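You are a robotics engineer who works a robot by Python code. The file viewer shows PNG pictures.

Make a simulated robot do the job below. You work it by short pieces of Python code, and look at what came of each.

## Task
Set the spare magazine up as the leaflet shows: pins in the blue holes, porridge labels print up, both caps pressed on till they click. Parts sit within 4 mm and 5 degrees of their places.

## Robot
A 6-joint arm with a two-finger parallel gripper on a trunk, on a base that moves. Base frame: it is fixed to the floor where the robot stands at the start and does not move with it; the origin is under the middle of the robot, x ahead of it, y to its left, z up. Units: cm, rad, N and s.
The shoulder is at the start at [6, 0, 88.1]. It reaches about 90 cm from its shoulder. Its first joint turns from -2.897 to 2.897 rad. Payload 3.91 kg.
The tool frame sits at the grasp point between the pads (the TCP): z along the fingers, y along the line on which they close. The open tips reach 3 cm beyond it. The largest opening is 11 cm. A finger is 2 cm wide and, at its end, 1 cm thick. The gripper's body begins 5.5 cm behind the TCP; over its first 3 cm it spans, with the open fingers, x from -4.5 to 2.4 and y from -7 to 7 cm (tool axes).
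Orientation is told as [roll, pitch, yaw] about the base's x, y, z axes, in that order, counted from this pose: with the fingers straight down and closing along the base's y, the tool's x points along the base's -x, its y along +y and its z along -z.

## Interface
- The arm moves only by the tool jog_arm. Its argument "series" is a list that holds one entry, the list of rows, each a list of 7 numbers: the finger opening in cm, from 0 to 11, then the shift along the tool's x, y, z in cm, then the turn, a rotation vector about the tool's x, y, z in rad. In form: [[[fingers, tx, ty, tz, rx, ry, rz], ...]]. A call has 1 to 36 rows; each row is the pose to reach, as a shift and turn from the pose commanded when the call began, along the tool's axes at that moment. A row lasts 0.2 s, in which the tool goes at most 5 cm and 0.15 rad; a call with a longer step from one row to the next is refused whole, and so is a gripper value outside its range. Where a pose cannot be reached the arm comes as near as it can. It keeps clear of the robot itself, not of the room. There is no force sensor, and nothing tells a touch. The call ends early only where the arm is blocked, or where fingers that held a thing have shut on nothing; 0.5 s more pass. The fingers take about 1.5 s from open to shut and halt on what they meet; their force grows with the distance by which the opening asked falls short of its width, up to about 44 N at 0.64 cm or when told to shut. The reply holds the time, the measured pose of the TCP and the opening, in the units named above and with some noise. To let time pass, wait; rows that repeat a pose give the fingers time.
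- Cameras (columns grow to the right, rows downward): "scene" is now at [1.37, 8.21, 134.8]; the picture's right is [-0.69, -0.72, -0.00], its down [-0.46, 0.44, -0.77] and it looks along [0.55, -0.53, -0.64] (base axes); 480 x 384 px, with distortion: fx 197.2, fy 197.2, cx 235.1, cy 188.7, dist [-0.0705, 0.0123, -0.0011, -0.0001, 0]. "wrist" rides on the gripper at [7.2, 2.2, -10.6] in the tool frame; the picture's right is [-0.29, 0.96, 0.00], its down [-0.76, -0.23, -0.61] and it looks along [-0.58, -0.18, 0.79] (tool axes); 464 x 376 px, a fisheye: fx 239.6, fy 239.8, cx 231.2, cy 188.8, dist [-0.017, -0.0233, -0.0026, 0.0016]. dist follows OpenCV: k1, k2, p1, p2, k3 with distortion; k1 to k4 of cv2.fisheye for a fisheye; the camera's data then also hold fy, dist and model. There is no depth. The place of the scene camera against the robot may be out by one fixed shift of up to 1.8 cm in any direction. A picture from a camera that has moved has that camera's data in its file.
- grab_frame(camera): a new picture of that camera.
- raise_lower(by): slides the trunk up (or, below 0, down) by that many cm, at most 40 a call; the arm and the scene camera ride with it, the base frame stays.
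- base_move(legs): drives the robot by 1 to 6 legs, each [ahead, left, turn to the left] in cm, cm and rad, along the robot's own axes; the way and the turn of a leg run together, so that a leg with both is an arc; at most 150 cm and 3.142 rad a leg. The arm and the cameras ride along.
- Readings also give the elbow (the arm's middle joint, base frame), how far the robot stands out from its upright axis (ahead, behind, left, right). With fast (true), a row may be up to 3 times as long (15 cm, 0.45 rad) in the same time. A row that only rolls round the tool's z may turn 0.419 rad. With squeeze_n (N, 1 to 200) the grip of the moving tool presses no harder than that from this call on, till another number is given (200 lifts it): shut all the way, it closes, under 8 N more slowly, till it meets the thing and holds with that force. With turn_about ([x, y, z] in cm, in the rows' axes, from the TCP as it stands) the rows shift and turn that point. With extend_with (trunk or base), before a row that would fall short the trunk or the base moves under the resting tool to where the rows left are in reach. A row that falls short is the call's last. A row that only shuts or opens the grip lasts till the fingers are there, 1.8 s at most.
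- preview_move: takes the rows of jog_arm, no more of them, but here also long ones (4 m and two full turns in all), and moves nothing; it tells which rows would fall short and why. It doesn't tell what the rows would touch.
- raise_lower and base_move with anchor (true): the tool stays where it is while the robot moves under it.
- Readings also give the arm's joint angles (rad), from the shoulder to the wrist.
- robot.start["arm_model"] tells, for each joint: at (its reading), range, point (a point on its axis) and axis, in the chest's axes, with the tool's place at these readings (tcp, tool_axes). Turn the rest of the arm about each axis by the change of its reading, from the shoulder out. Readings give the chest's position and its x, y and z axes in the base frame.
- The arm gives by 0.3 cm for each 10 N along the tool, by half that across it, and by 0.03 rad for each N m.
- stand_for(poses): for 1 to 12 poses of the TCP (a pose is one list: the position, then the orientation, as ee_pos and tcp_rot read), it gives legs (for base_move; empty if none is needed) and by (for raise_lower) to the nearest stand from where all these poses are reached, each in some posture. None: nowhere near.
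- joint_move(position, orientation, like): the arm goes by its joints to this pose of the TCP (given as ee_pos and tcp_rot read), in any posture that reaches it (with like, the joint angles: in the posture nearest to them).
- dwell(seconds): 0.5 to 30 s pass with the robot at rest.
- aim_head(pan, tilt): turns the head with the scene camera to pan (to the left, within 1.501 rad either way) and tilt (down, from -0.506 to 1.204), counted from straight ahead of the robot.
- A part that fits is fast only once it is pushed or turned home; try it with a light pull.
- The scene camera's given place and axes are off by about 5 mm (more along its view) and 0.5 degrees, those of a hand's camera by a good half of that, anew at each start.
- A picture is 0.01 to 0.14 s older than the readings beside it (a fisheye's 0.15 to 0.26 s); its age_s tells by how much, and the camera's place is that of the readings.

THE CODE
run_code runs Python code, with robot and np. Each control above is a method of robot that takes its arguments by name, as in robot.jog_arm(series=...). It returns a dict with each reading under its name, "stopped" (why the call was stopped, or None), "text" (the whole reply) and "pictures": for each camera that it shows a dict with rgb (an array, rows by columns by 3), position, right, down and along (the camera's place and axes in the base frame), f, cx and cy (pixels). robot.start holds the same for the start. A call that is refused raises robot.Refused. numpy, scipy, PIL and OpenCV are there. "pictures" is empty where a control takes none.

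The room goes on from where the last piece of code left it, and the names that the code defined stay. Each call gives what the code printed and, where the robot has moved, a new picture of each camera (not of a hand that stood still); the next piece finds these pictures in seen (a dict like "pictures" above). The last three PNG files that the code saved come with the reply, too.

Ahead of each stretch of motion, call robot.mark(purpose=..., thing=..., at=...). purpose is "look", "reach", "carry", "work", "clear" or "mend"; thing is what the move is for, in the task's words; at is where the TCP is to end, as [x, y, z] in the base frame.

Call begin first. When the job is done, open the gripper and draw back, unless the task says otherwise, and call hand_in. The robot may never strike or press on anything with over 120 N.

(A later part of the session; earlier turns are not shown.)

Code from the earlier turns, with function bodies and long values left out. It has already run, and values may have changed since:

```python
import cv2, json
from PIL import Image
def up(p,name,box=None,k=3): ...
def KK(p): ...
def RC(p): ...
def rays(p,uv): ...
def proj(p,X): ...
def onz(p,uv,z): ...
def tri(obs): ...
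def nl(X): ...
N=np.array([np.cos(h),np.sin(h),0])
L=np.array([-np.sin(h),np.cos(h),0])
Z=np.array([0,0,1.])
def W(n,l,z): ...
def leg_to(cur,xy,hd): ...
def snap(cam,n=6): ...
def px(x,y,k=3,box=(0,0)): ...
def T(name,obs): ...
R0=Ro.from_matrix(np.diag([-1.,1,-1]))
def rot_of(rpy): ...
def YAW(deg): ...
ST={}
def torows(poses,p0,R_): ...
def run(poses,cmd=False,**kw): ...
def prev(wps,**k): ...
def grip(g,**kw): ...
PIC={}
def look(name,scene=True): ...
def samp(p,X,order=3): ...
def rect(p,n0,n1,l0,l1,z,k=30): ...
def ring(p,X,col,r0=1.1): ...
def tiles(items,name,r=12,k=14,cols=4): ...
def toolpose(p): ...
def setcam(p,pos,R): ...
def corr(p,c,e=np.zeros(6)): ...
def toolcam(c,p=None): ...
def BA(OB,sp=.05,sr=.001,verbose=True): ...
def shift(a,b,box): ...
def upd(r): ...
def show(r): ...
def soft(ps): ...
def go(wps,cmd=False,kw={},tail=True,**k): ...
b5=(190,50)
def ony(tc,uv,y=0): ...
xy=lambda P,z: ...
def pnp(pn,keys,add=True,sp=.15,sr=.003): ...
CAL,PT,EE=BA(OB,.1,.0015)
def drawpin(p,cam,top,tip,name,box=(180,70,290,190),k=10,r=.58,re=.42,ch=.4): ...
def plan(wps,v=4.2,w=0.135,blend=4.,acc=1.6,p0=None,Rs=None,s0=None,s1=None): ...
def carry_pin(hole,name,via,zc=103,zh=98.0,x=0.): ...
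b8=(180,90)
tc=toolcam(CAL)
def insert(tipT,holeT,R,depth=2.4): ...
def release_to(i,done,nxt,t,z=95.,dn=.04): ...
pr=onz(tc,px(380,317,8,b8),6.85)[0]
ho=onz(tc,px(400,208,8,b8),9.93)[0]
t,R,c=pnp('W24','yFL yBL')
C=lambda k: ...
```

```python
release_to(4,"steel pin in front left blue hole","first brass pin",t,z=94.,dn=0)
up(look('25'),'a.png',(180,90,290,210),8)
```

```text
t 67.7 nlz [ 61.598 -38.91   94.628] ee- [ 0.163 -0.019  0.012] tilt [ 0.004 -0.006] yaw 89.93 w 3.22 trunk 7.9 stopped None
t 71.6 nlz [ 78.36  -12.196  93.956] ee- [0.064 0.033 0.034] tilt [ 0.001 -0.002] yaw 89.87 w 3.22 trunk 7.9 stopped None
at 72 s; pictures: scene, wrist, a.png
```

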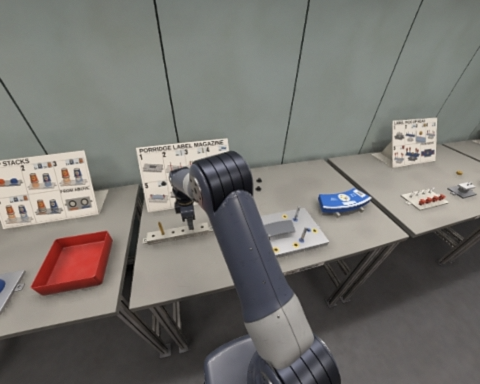

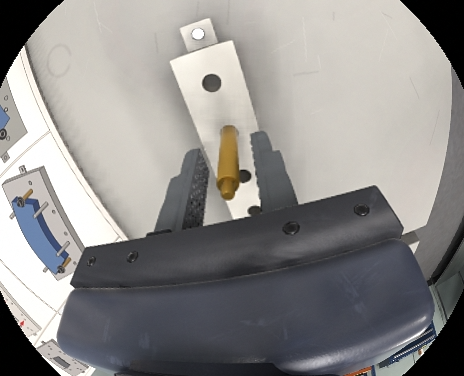

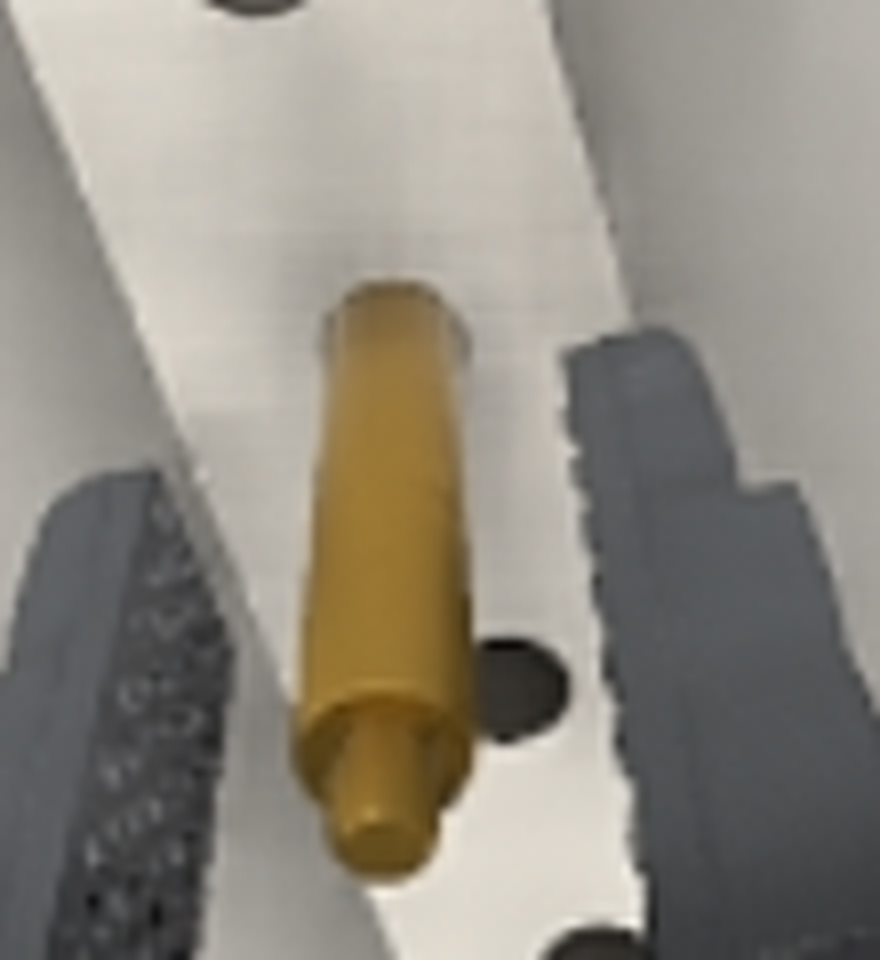

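```python
pr=onz(tc,px(395,350,8,b8),5.75)[0];print(pr)
T('ped BL',[(C('W3'),px(646,606)),(C('W4'),px(652,244)),(C('W23'),np.array([135.5,151.]))])
grip(0);look('26',False)
carry_pin('bR',"brass pin to right end blue hole",[W(67.5,-32,0)],x=pr[0],zc=102.5,zh=97.)
look('27');t,R,c=pnp('W27','yR yBR');print('hole in tool',R.inv().apply(PT['bR']-t))
up(PIC['W26'],'a.png',(180,90,290,210),8);up(PIC['W27'],'b.png',(180,90,290,210),8)
```

```text
[0.13  0.081 5.75 ]
ped BL [ 70.484 -39.501  90.799] [[-0.3, -0.5], [1.5, 0.8], [-1.4, 0.1]]
t 72.4 nlz [ 78.335 -12.179  93.957] ee- [0.058 0.034 0.033] tilt [-0.    -0.003] yaw 89.87 w 1.07 trunk 7.9 stopped None
t 77.1 nlz [ 66.019 -59.227  96.883] ee- [-0.113 -0.051  0.177] tilt [ 0.003 -0.002] yaw 89.99 w 1.07 trunk 7.9 stopped None
skip yBR
W27 pnp E [-0.033 -0.068 -0.018] [-0.149  0.188 -0.001] rms px 0.008048409774115087
hole in tool [-0.052  0.074  8.7  ]
at 77 s; pictures: scene, wrist, a.png, b.png
```

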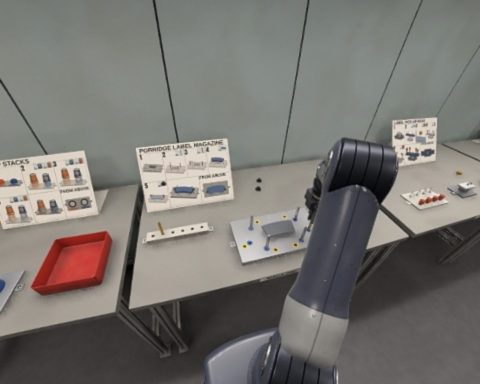

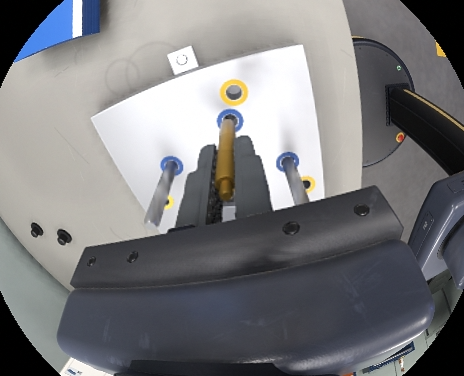

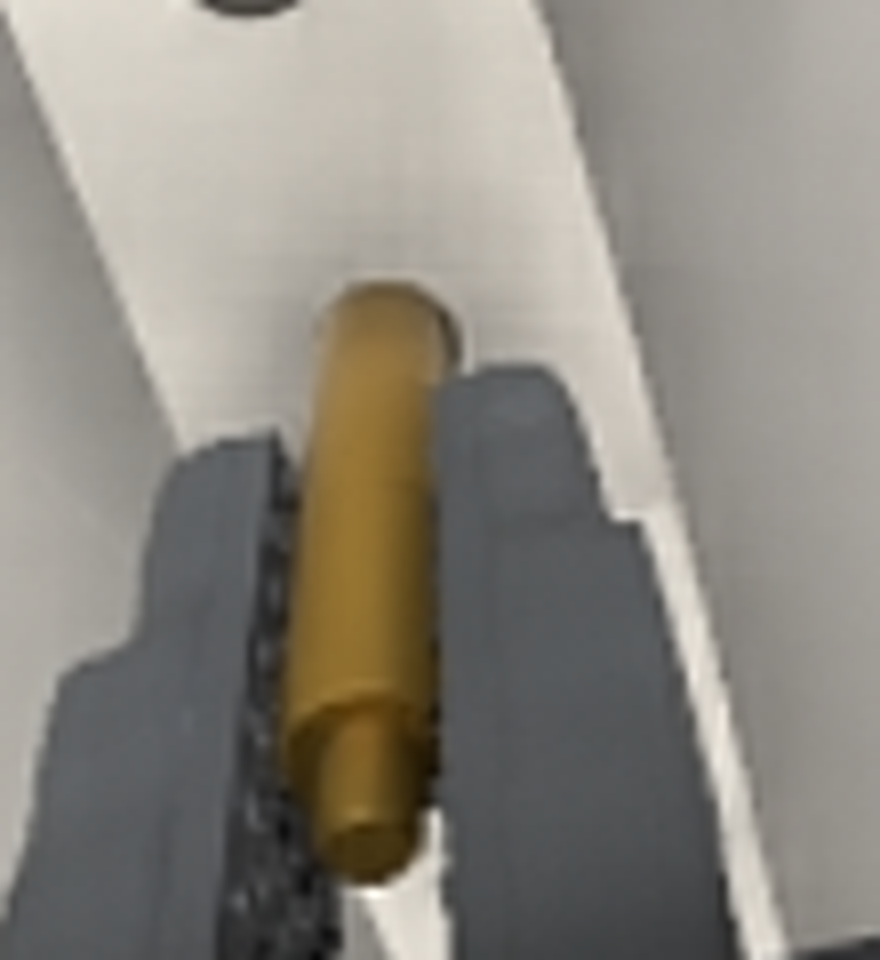

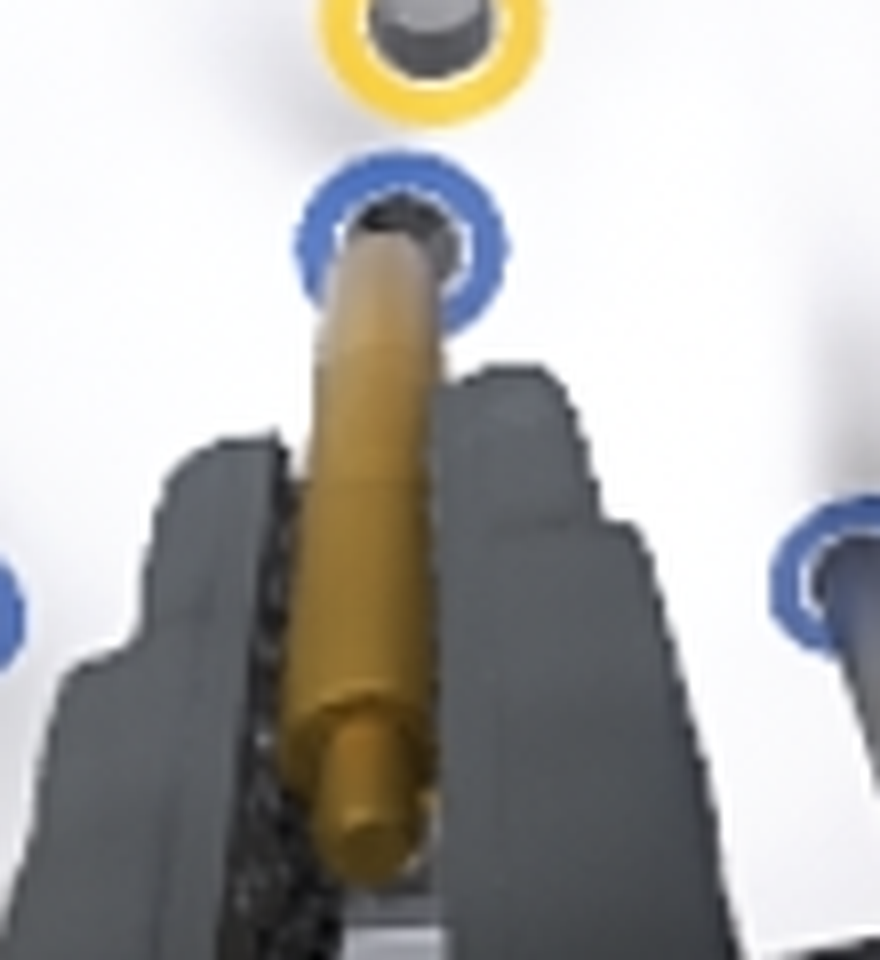

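```python
pr=onz(tc,px(380,350,8,b8),5.75)[0];ho=onz(tc,px(401,246,8,b8),8.72)[0];te=onz(tc,px(384,229,8,b8),7.5)[0];print(pr,ho,te)
ST['cp']=t.copy()
insert([.15,-.09,7.85],(ho+R.inv().apply(PT['bR']-t))/2,R,2.5)
look('28',False);t,R,c=pnp('W28','yR');print('hole in tool',R.inv().apply(PT['bR']-t))
up(PIC['W28'],'b.png',(180,90,290,210),6)
```

```text
[ 0.17  -0.052  5.75 ] [0.024 0.102 8.72 ] [0.693 0.13  7.5  ]
corr [[-0.176  0.162 -0.861]]
t 79.5 nlz [ 65.955 -59.09   93.81 ] ee- [-0.227  0.059  0.02 ] tilt [ 0.005 -0.   ] yaw 89.92 w 1.07 trunk 7.9 stopped None
z short 0.3156816328378369
W28 pnp E [-0.115 -0.053 -0.022] [ 0.023  0.244 -0.088] rms px 0.010391175802114938
hole in tool [ 0.117 -0.069  5.623]
at 80 s; pictures: scene, wrist, b.png
```

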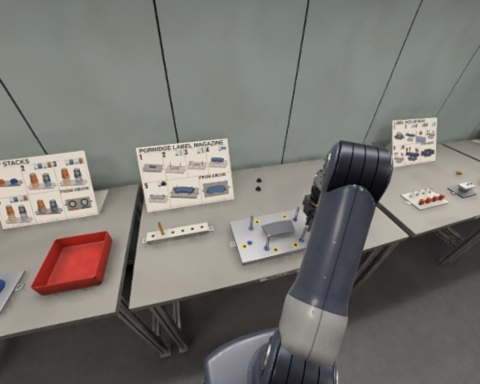

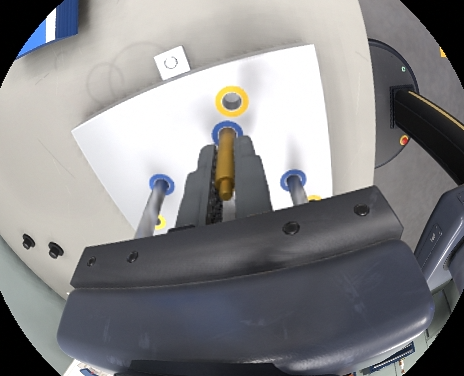

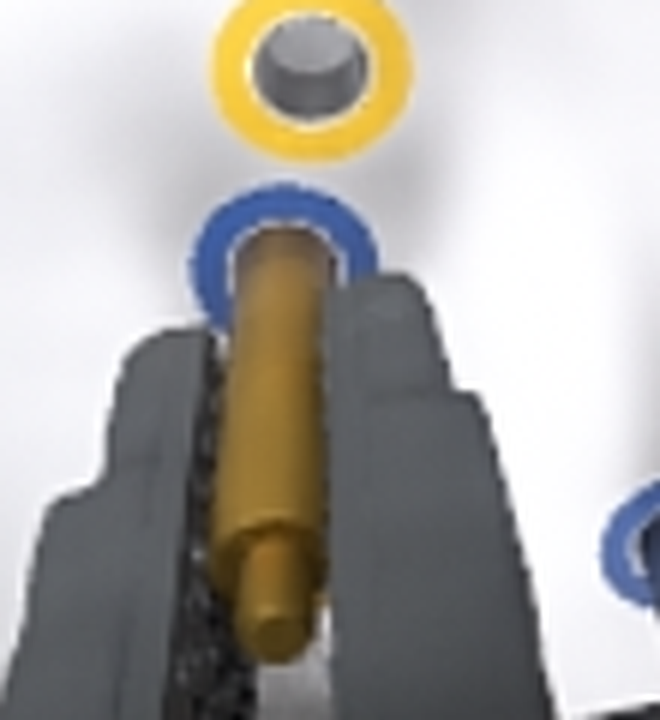

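```python
release_to(1,"brass pin in right end blue hole","second brass pin",t,z=94.,dn=-.03)
up(look('29'),'a.png',(180,90,290,210),8);up(PIC['S29'],'b.png',(220,170,390,270),8)
```

```text
t 80.5 nlz [ 65.732 -59.109  93.626] ee- [-0.122 -0.202  0.034] tilt [0.004 0.001] yaw 89.88 w 3.21 trunk 7.9 stopped None
t 86.3 nlz [78.349 -0.185 94.097] ee- [-0.022  0.098 -0.037] tilt [0.003 0.   ] yaw 89.89 w 3.21 trunk 7.9 stopped None
at 86 s; pictures: scene, wrist, a.png, b.png
```

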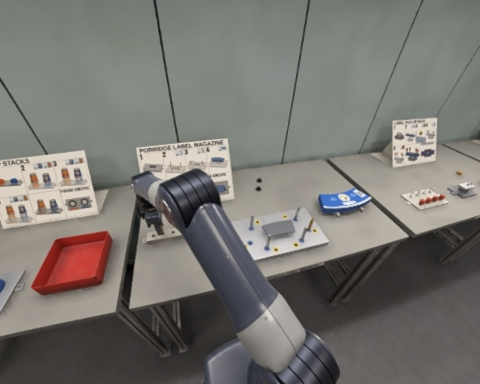

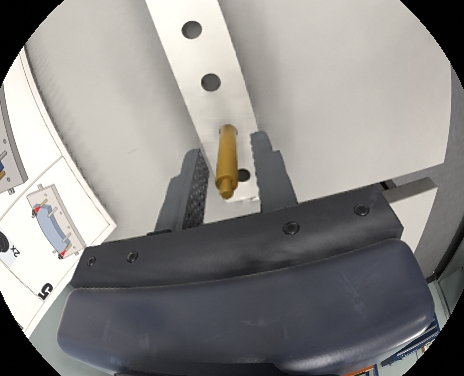

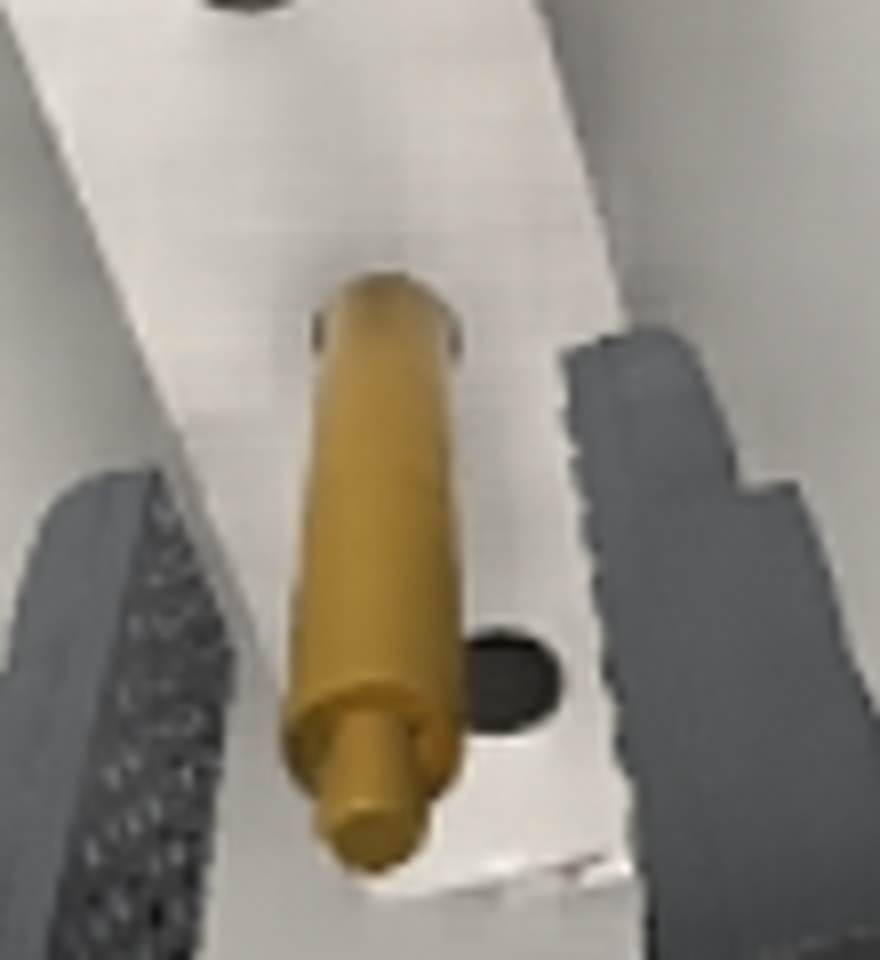

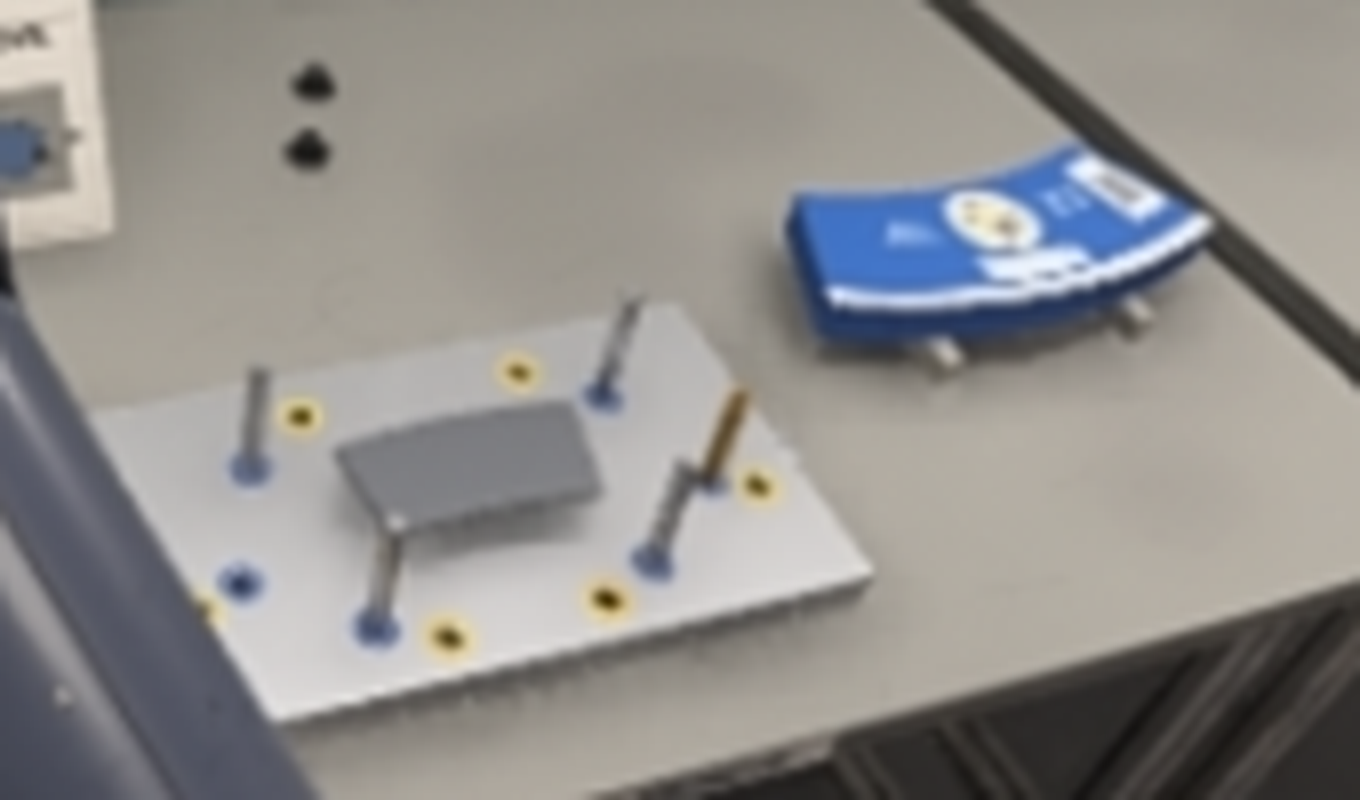

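```python
pr=onz(tc,px(388,342,8,b8),5.83)[0];print(pr)
grip(0);look('30',False)
carry_pin('bL',"brass pin to left end blue hole",[],x=pr[0]+.08,zc=101.5,zh=97.)
look('31');t,R,c=pnp('W31','yFL yBL');print('hole in tool',R.inv().apply(PT['bL']-t))
up(PIC['W30'],'a.png',(180,90,290,210),8);up(PIC['W31'],'b.png',(180,90,290,210),8)
```

```text
[0.193 0.032 5.83 ]
t 87.0 nlz [78.298 -0.172 94.084] ee- [-0.024  0.103 -0.044] tilt [ 0.002 -0.001] yaw 89.9 w 1.09 trunk 7.9 stopped None
t 91.7 nlz [ 65.82  -33.263  96.993] ee- [-0.016 -0.026 -0.013] tilt [ 0.003 -0.001] yaw 89.88 w 1.09 trunk 7.9 stopped None
skip yFL
W31 pnp E [ 0.085 -0.026  0.051] [-0.414 -0.341  0.121] rms px 0.011778609843563381
hole in tool [0.145 0.022 8.875]
at 92 s; pictures: scene, wrist, a.png, b.png
```

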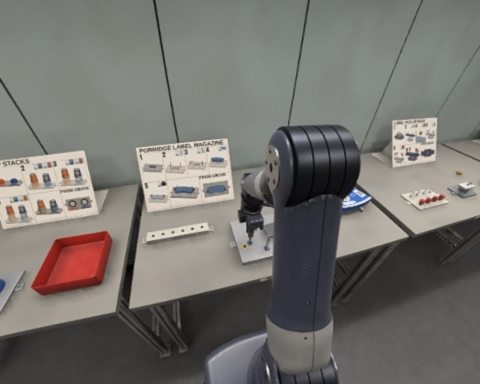

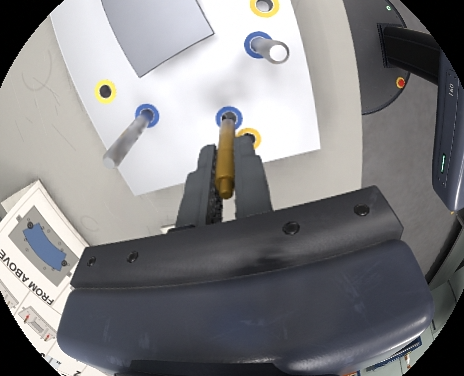

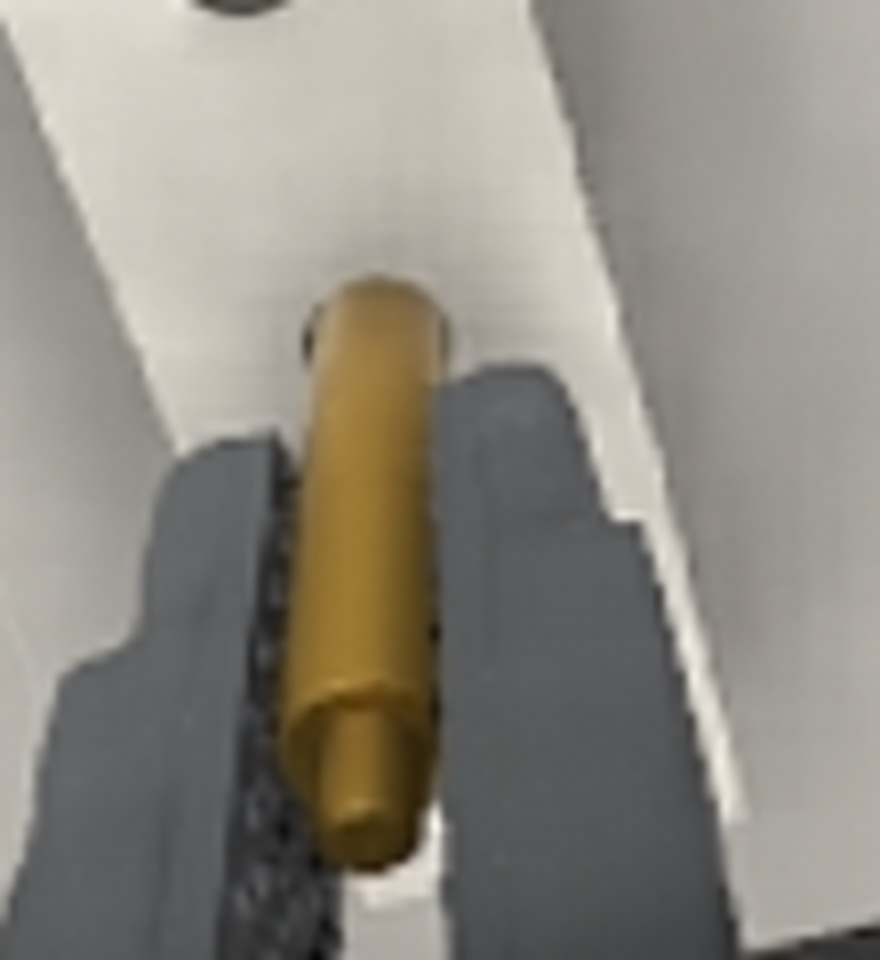

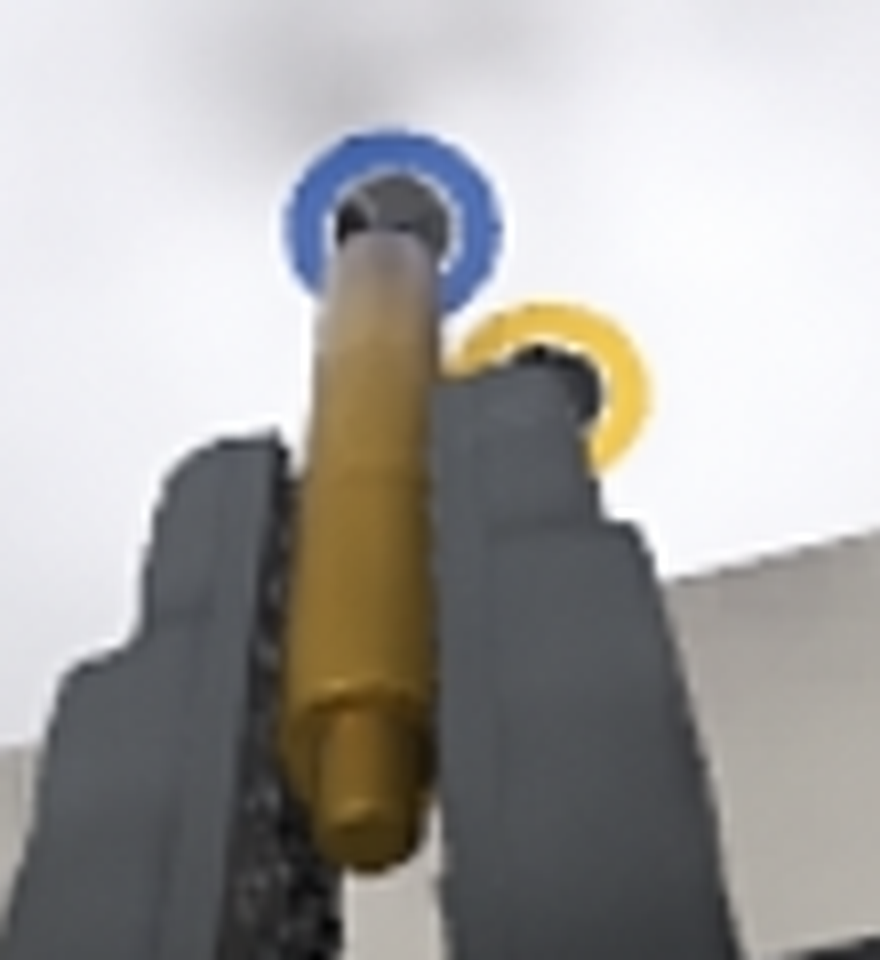

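```python
ho=onz(tc,px(393,227,8,b8),8.85)[0];print(ho)
ST['cp']=t.copy()
insert([.14,-.08,7.95],(ho+R.inv().apply(PT['bL']-t))/2,R,2.5)
look('32',False);t,R,c=pnp('W32','yBL');print('hole in tool',R.inv().apply(PT['bL']-t))
bS=(220,170);bS1=(220,135)
LB={}
LB['inL']=T('inner left',[(C('S1'),px(888,208,8,bS1)),(C('S29'),px(797,194,8,bS)),(C('W0'),px(124,708)),(C('W3'),px(172,104))])
LB['outL']=T('outer left',[(C('S1'),px(941,318,8,bS1)),(C('S29'),px(836,314,8,bS)),(C('W0'),px(119,641)),(C('W3'),px(335,57))])
LB['outR']=T('outer right',[(C('S1'),px(1360,244,8,bS1)),(C('S29'),px(1218,224,8,bS)),(C('S0'),px(1113,386))])
LB['inR']=T('inner right',[(C('S1'),px(1185,163,8,bS1)),(C('S29'),px(1076,143,8,bS))])
CP={}
CP[0]=T('cap near top',[(C('W4'),px(505,425,14,(0,70))),(C('W8'),px(250,642)),(C('W3'),px(216,556))])
CP[1]=T('cap far top',[(C('W4'),px(177,497,14,(0,70))),(C('W8'),px(150,625)),(C('W3'),px(143,548))])
up(PIC['W8'],'a.png',(35,185,105,230),16);up(PIC['W0'],'b.png',(0,175,70,245),12);up(PIC['W27'],'c.png',(0,0,120,70),9)
```

```text
[0.212 0.07  8.85 ]
corr [[-0.123 -0.039 -0.913]]
t 94.0 nlz [ 65.855 -33.301  93.855] ee- [-0.068  0.071 -0.035] tilt [ 0.005 -0.004] yaw 89.78 w 1.09 trunk 7.9 stopped None
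z short 0.20586704675012868
W32 pnp E [-0.062  0.052 -0.045] [0.345 0.177 0.035] rms px 0.009997082433123642
hole in tool [ 0.171 -0.096  5.641]
inner left [ 83.247 -75.114  90.303] [[-0.1, 0.0], [-0.0, -0.1], [0.1, 0.3], [0.5, -0.7]]
outer left [ 74.135 -71.874  89.554] [[-0.5, 0.3], [-0.4, -0.3], [-0.4, 0.6], [1.5, -2.0]]
outer right [ 73.745 -99.068  90.676] [[0.2, -0.4], [-0.3, 0.1], [0.2, 0.2]]
inner right [ 83.039 -95.83   90.644] [[0.6, 0.2], [-0.5, -0.2]]
cap near top [ 99.502 -49.023  86.994] [[0.5, -0.2], [-0.3, 0.6], [-0.2, -0.3]]
cap far top [106.64  -51.992  86.986] [[0.4, -0.2], [-0.1, 0.4], [-0.3, -0.1]]
at 94 s; pictures: scene, wrist, a.png, b.png, c.png
```

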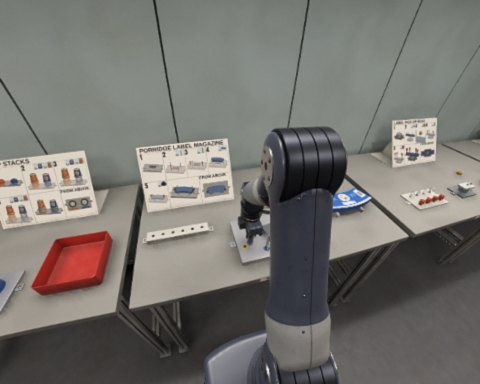

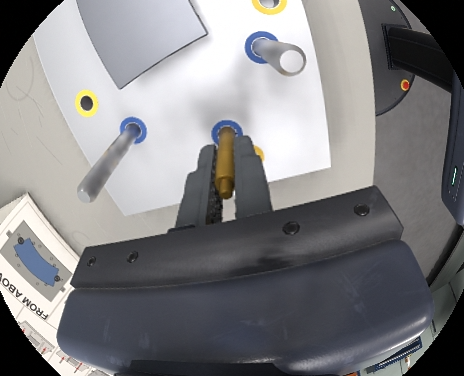

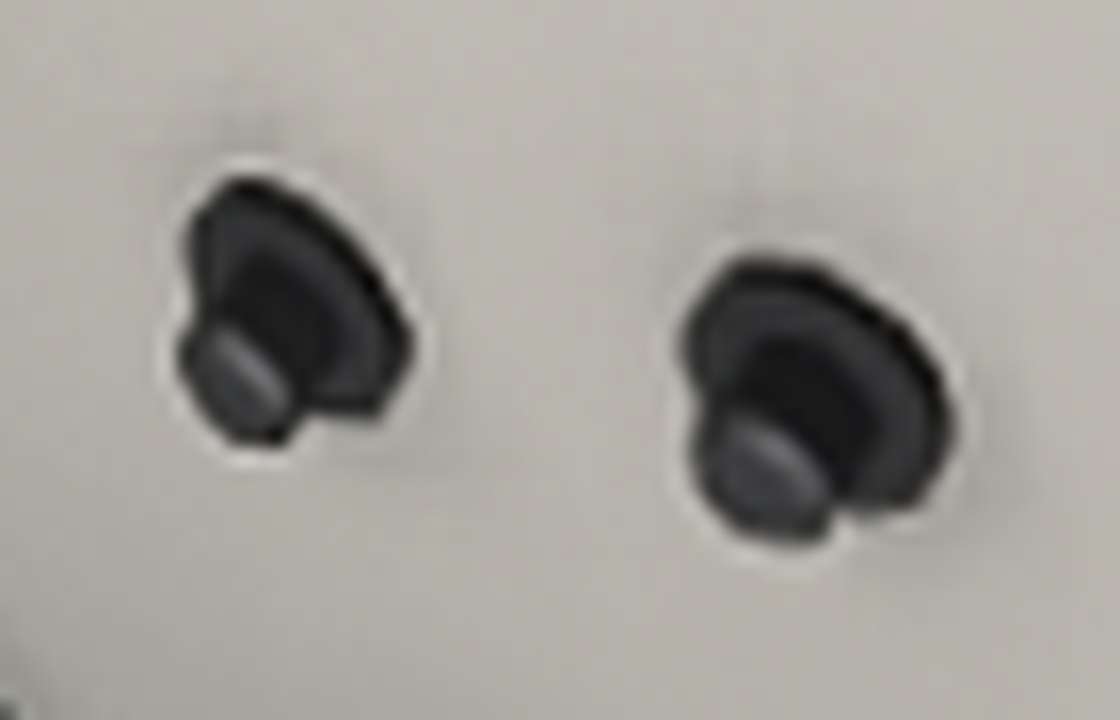

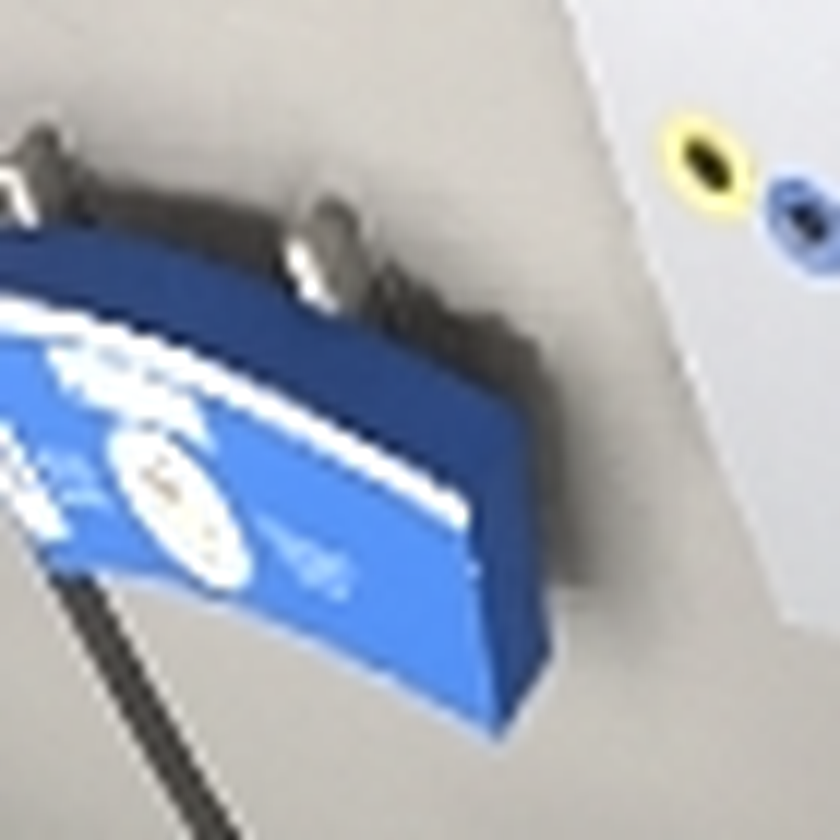

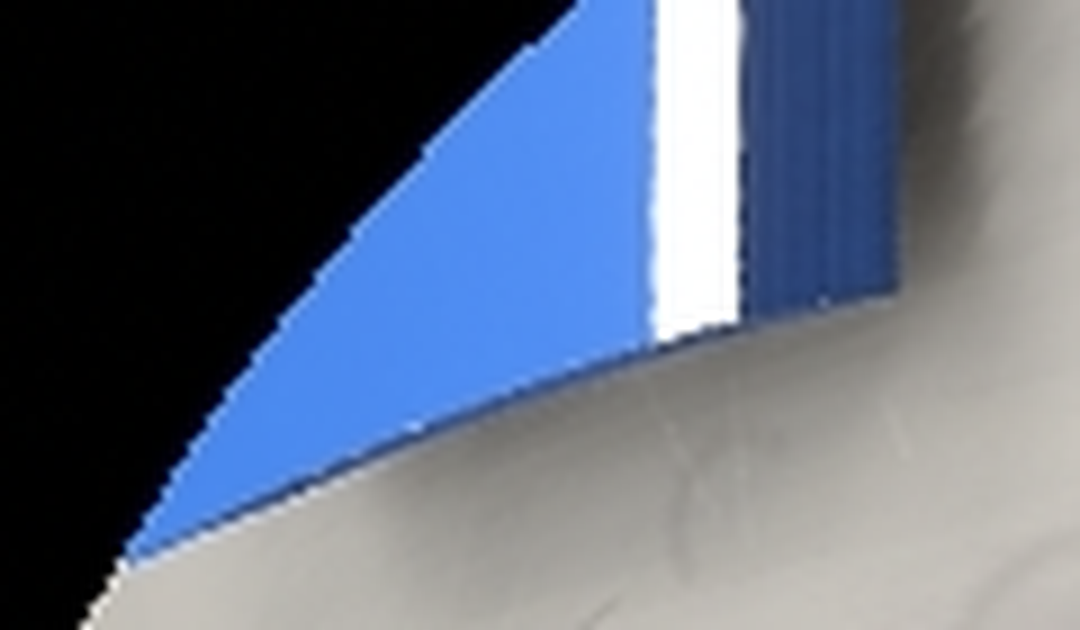

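```python
T('led',[(C('W4'),px(1270,452)),(C('W23'),np.array([423,199.])),(C('W24'),np.array([427,207.]))])
print(nl(onz(C('W23'),[[302,10],[312,70],[325,190]],85)))
print(nl(onz(C('W3'),[px(850,0),px(915,250),px(957,590)],85)))
def pose(p,R): return list(map(float,p))+(R*R0.inv()).as_euler('xyz').tolist()
print(robot.stand_for(poses=[pose(W(76.5,-85.4,90),YAW(90)),pose(W(68.5,-46.3,100),YAW(-90)),pose(xy(CP[1],88.6),YAW(-90)),pose(xy(CP[1],96),YAW(-90)),pose(xy(PT['bL'],98),YAW(-90)),pose(xy(PT['bR'],98),YAW(-90))])['text'])
up(PIC['W23'],'a.png',(290,0,464,260),4);up(PIC['S0'],'b.png',(150,130,420,300),5)
im=PIC['S1']['rgb'].astype(float);up(((im/255)**.5*255).astype(np.uint8),'c.png',(80,220,400,384),4)
```

```text
led [ 36.487 -20.021  86.467] [[1.7, 0.6], [-4.3, -2.9], [2.3, 2.2]]
[[ 52.236 -47.125  85.   ]
 [ 52.716 -40.703  85.   ]
 [ 52.911 -25.049  85.   ]]
[[ 51.929 -66.595  85.   ]
 [ 51.934 -52.994  85.   ]
 [ 52.135 -29.988  85.   ]]
legs: [[30.0, -37.5, 0.0], [0.0, 0.0, -0.262]]
by: -20.0
at 94 s; pictures: scene, wrist, a.png, b.png, c.png
```

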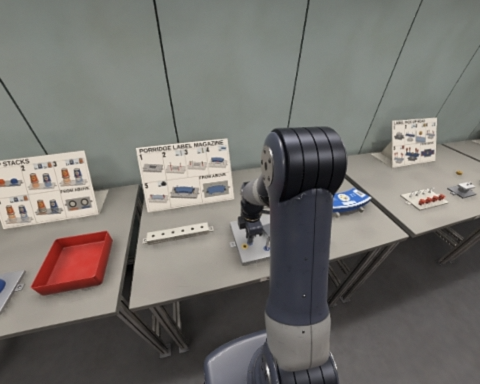

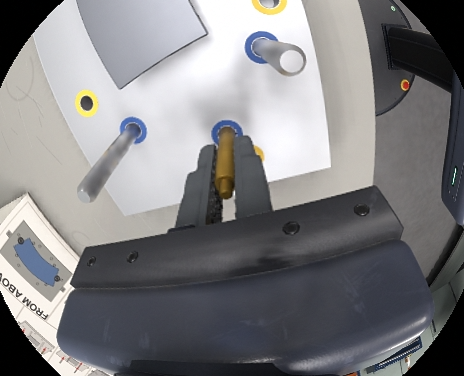

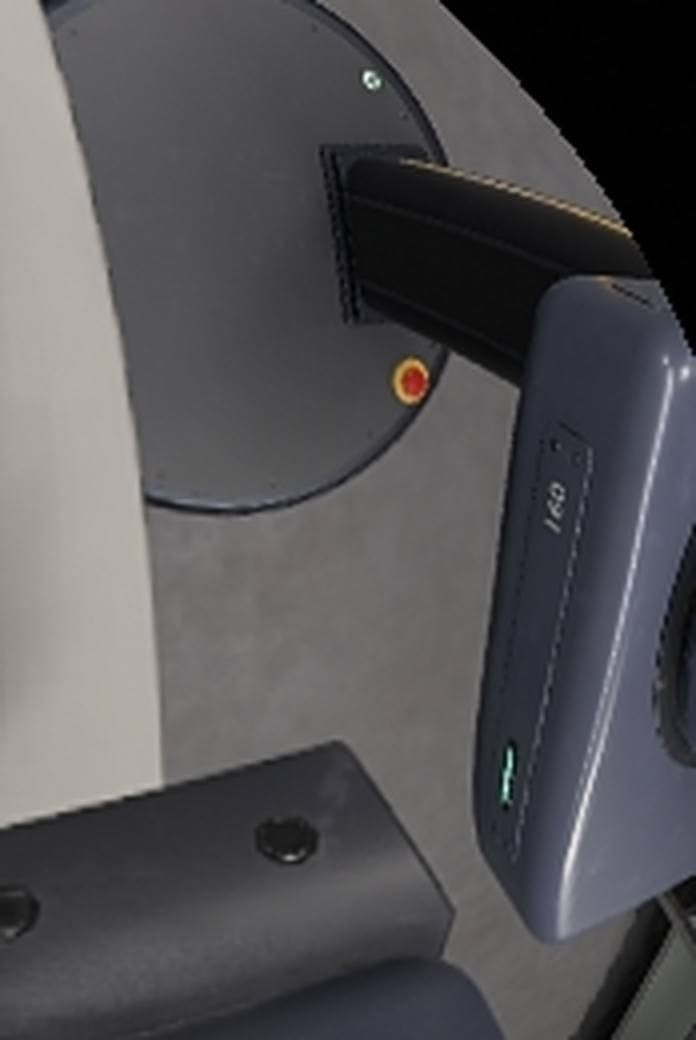

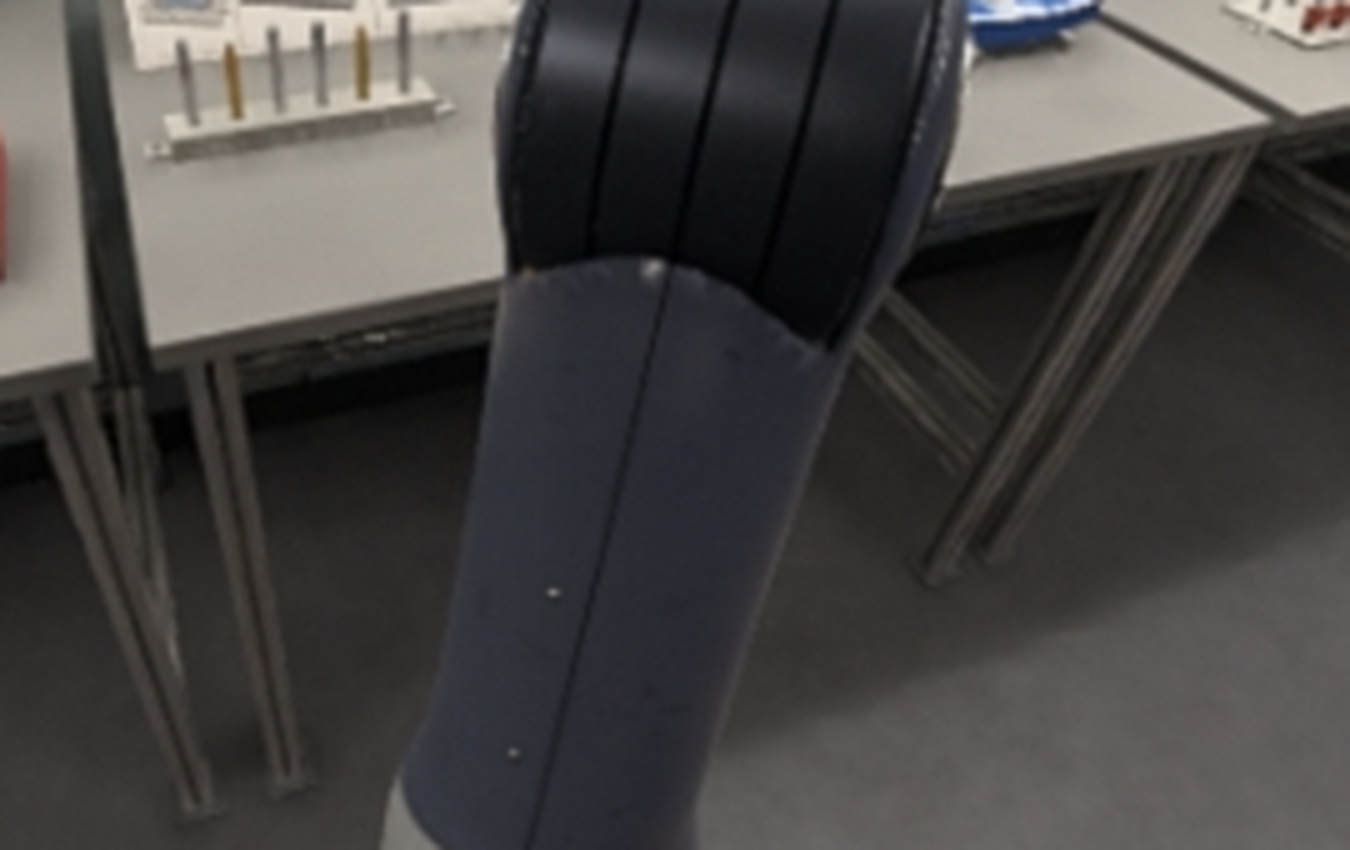

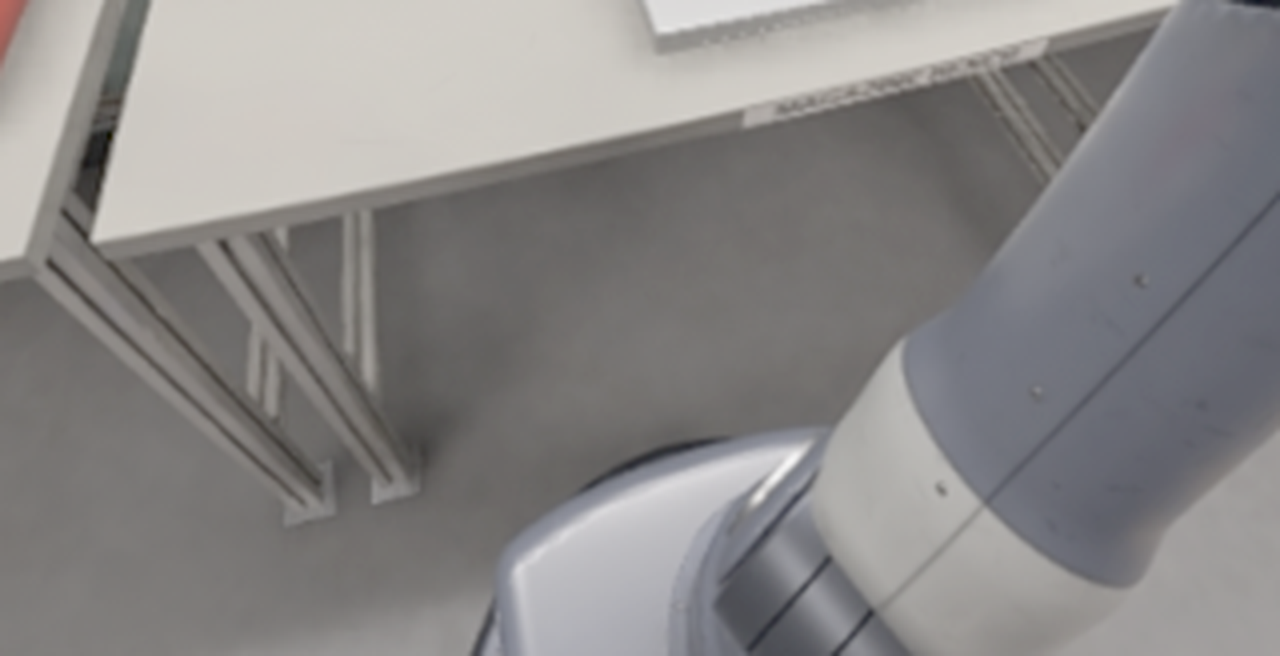

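```python
ims=[]
for k in('W3','W4','W23','W24','W32','W28'):
    c=C(k);ns=np.arange(25,50,.06);zs=np.arange(102,72,-.06)
    X=ns[None,:,None]*N+(-29)*L+zs[:,None,None]*Z
    im=samp(c,X.reshape(-1,3),1).reshape(len(zs),len(ns),3).clip(0,255).astype(np.uint8).copy()
    for n_ in range(25,50,5): cv2.line(im,(int((n_-25)/.06),0),(int((n_-25)/.06),600),(255,0,0),1);cv2.putText(im,str(n_),(int((n_-25)/.06)+2,14),0,.45,(255,255,0))
    for z_ in range(75,102,5): cv2.line(im,(0,int((102-z_)/.06)),(600,int((102-z_)/.06)),(255,0,0),1);cv2.putText(im,str(z_),(2,int((102-z_)/.06)-2),0,.45,(255,255,0))
    ims.append(im)
Image.fromarray(np.vstack([np.hstack(ims[:3]),np.hstack(ims[3:])])).save('a.png')
print(nl(onz(C('S2'),[px(850,983),px(750,1008),px(680,1040),px(620,1080)],89.5)))
for d in(63,65,67,68,69):
    r_=robot.preview_move(series=[torows([(W(25+d,-29,110),YAW(-60),3),(W(25+d,-29,88.5-7),YAW(-90),3)],ST['p'],ST['R'])]);print(d,r_['text'])
```

```text
[[ 35.155 -33.645  89.5  ]
 [ 35.637 -24.013  89.5  ]
 [ 34.81  -17.328  89.5  ]
 [ 33.215 -11.781  89.5  ]]
63 every row is in reach
65 every row is in reach
67 would fall short: row 1 (row 1: joint 3 at its end (1 is at the shoulder); short by 1.1 cm and 0.087 rad; another posture of the arm reaches the last pose; with extend_with the robot looks for a place from which the rows are in reach)
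68 would fall short: row 1, 2 (row 1: joint 3 at its end (1 is at the shoulder); short by 2.1 cm and 0.157 rad; another posture of the arm reaches the last pose; with extend_with the robot looks for a place from which the rows are in reach)
69 would fall short: row 1, 2 (row 1: joint 3 at its end (1 is at the shoulder); short by 3.1 cm and 0.227 rad; another posture of the arm reaches the last pose; with extend_with the robot looks for a place from which the rows are in reach)
at 94 s; pictures: scene, wrist, a.png
```

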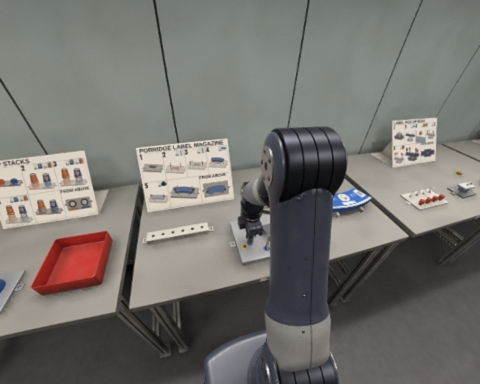

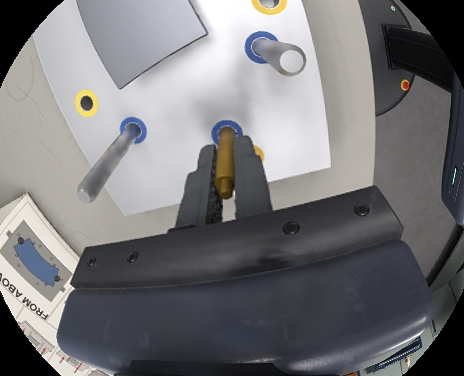

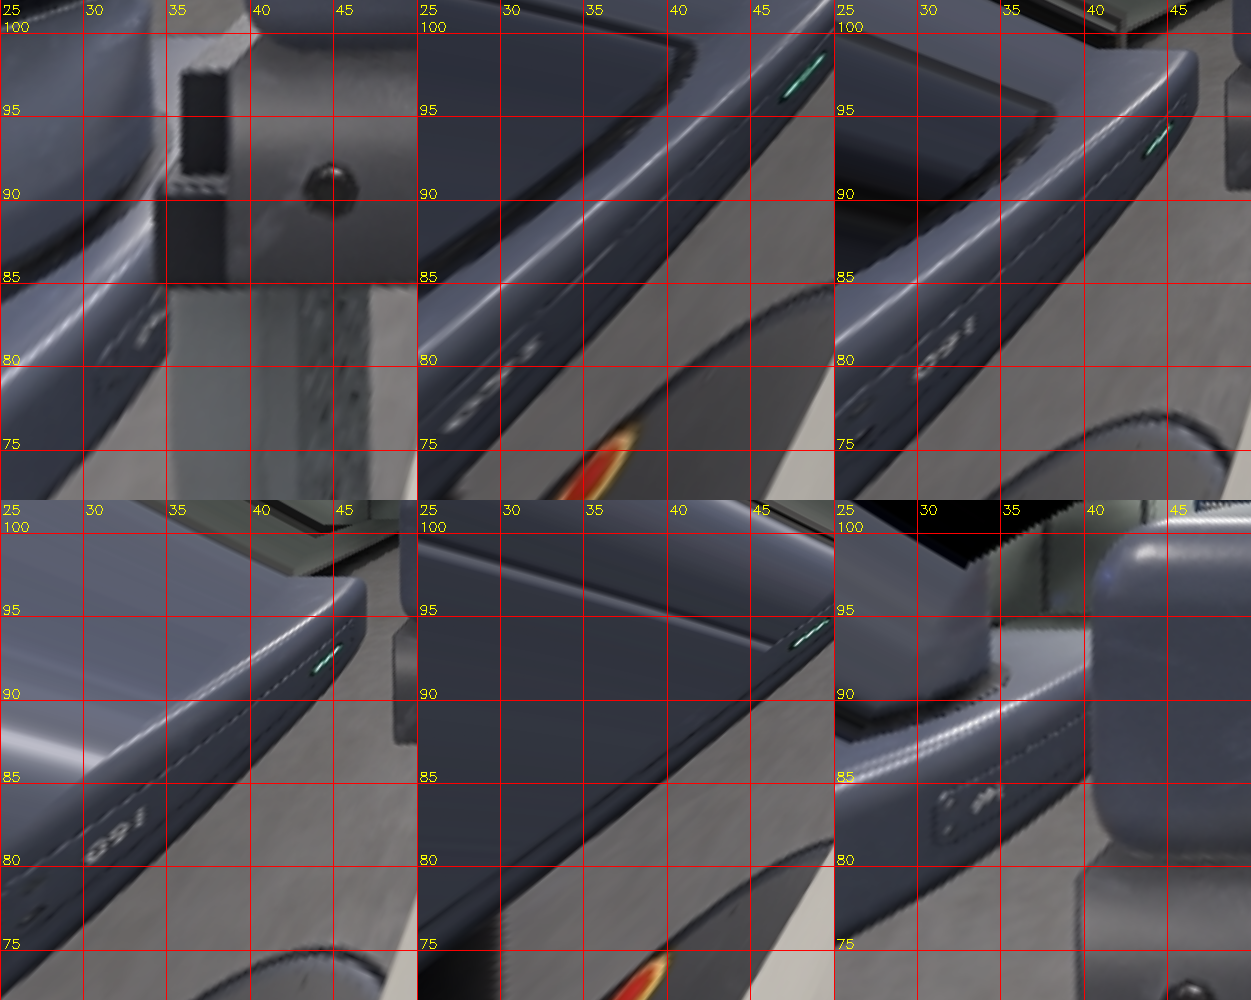

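```python
robot.mark(purpose="clear",thing="brass pin in left end blue hole",at=xy(t,109).tolist())
grip(3.2);ST['cp']=(ST['p']+ST['pm'])/2
go([(xy(ST['cp'],102),None,5.)],cmd=True,v=2.5,tail=False)
r=upd(robot.raise_lower(by=7));show(r)
robot.mark(purpose="reach",thing="porridge labels",at=W(76.5,-85.4,89.8).tolist())
ch=r['chest position'];lg=leg_to([ch[0],ch[1],-0.4505],W(35.3,-54,0),-0.4505);print(lg)
r=upd(robot.base_move(legs=[lg]));show(r);print(nl(r['chest position']),r['chest axes'])
up(look('33'),'a.png');up(PIC['S33'],'b.png')
```

```text
t 94.8 nlz [ 65.738 -33.31   93.548] ee- [-0.023  0.09   0.032] tilt [ 0.004 -0.003] yaw 89.88 w 3.18 trunk 7.9 stopped None
t 96.3 nlz [ 65.673 -33.373 101.996] ee- [-0.013  0.104  0.054] tilt [ 0.004 -0.003] yaw 89.92 w 4.85 trunk 7.9 stopped None
t 97.7 nlz [ 65.697 -33.343 108.872] ee- [-0.041  0.127  0.058] tilt [ 0.003 -0.003] yaw 89.98 w 4.85 trunk 0.9 stopped None
[16.39546703079292, -25.38271764324967, 0.0]
t 99.8 nlz [ 82.212 -58.36  108.943] ee- [-0.068  0.046  0.047] tilt [ 0.001 -0.003] yaw 89.94 w 4.85 trunk 0.9 stopped None
[[ 35.492 -53.751 114.1  ]] [[0.9003, -0.4352, -0.0004], [0.4352, 0.9003, -0.0006], [0.0006, 0.0004, 1.0]]
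at 100 s; pictures: scene, wrist, a.png, b.png
```

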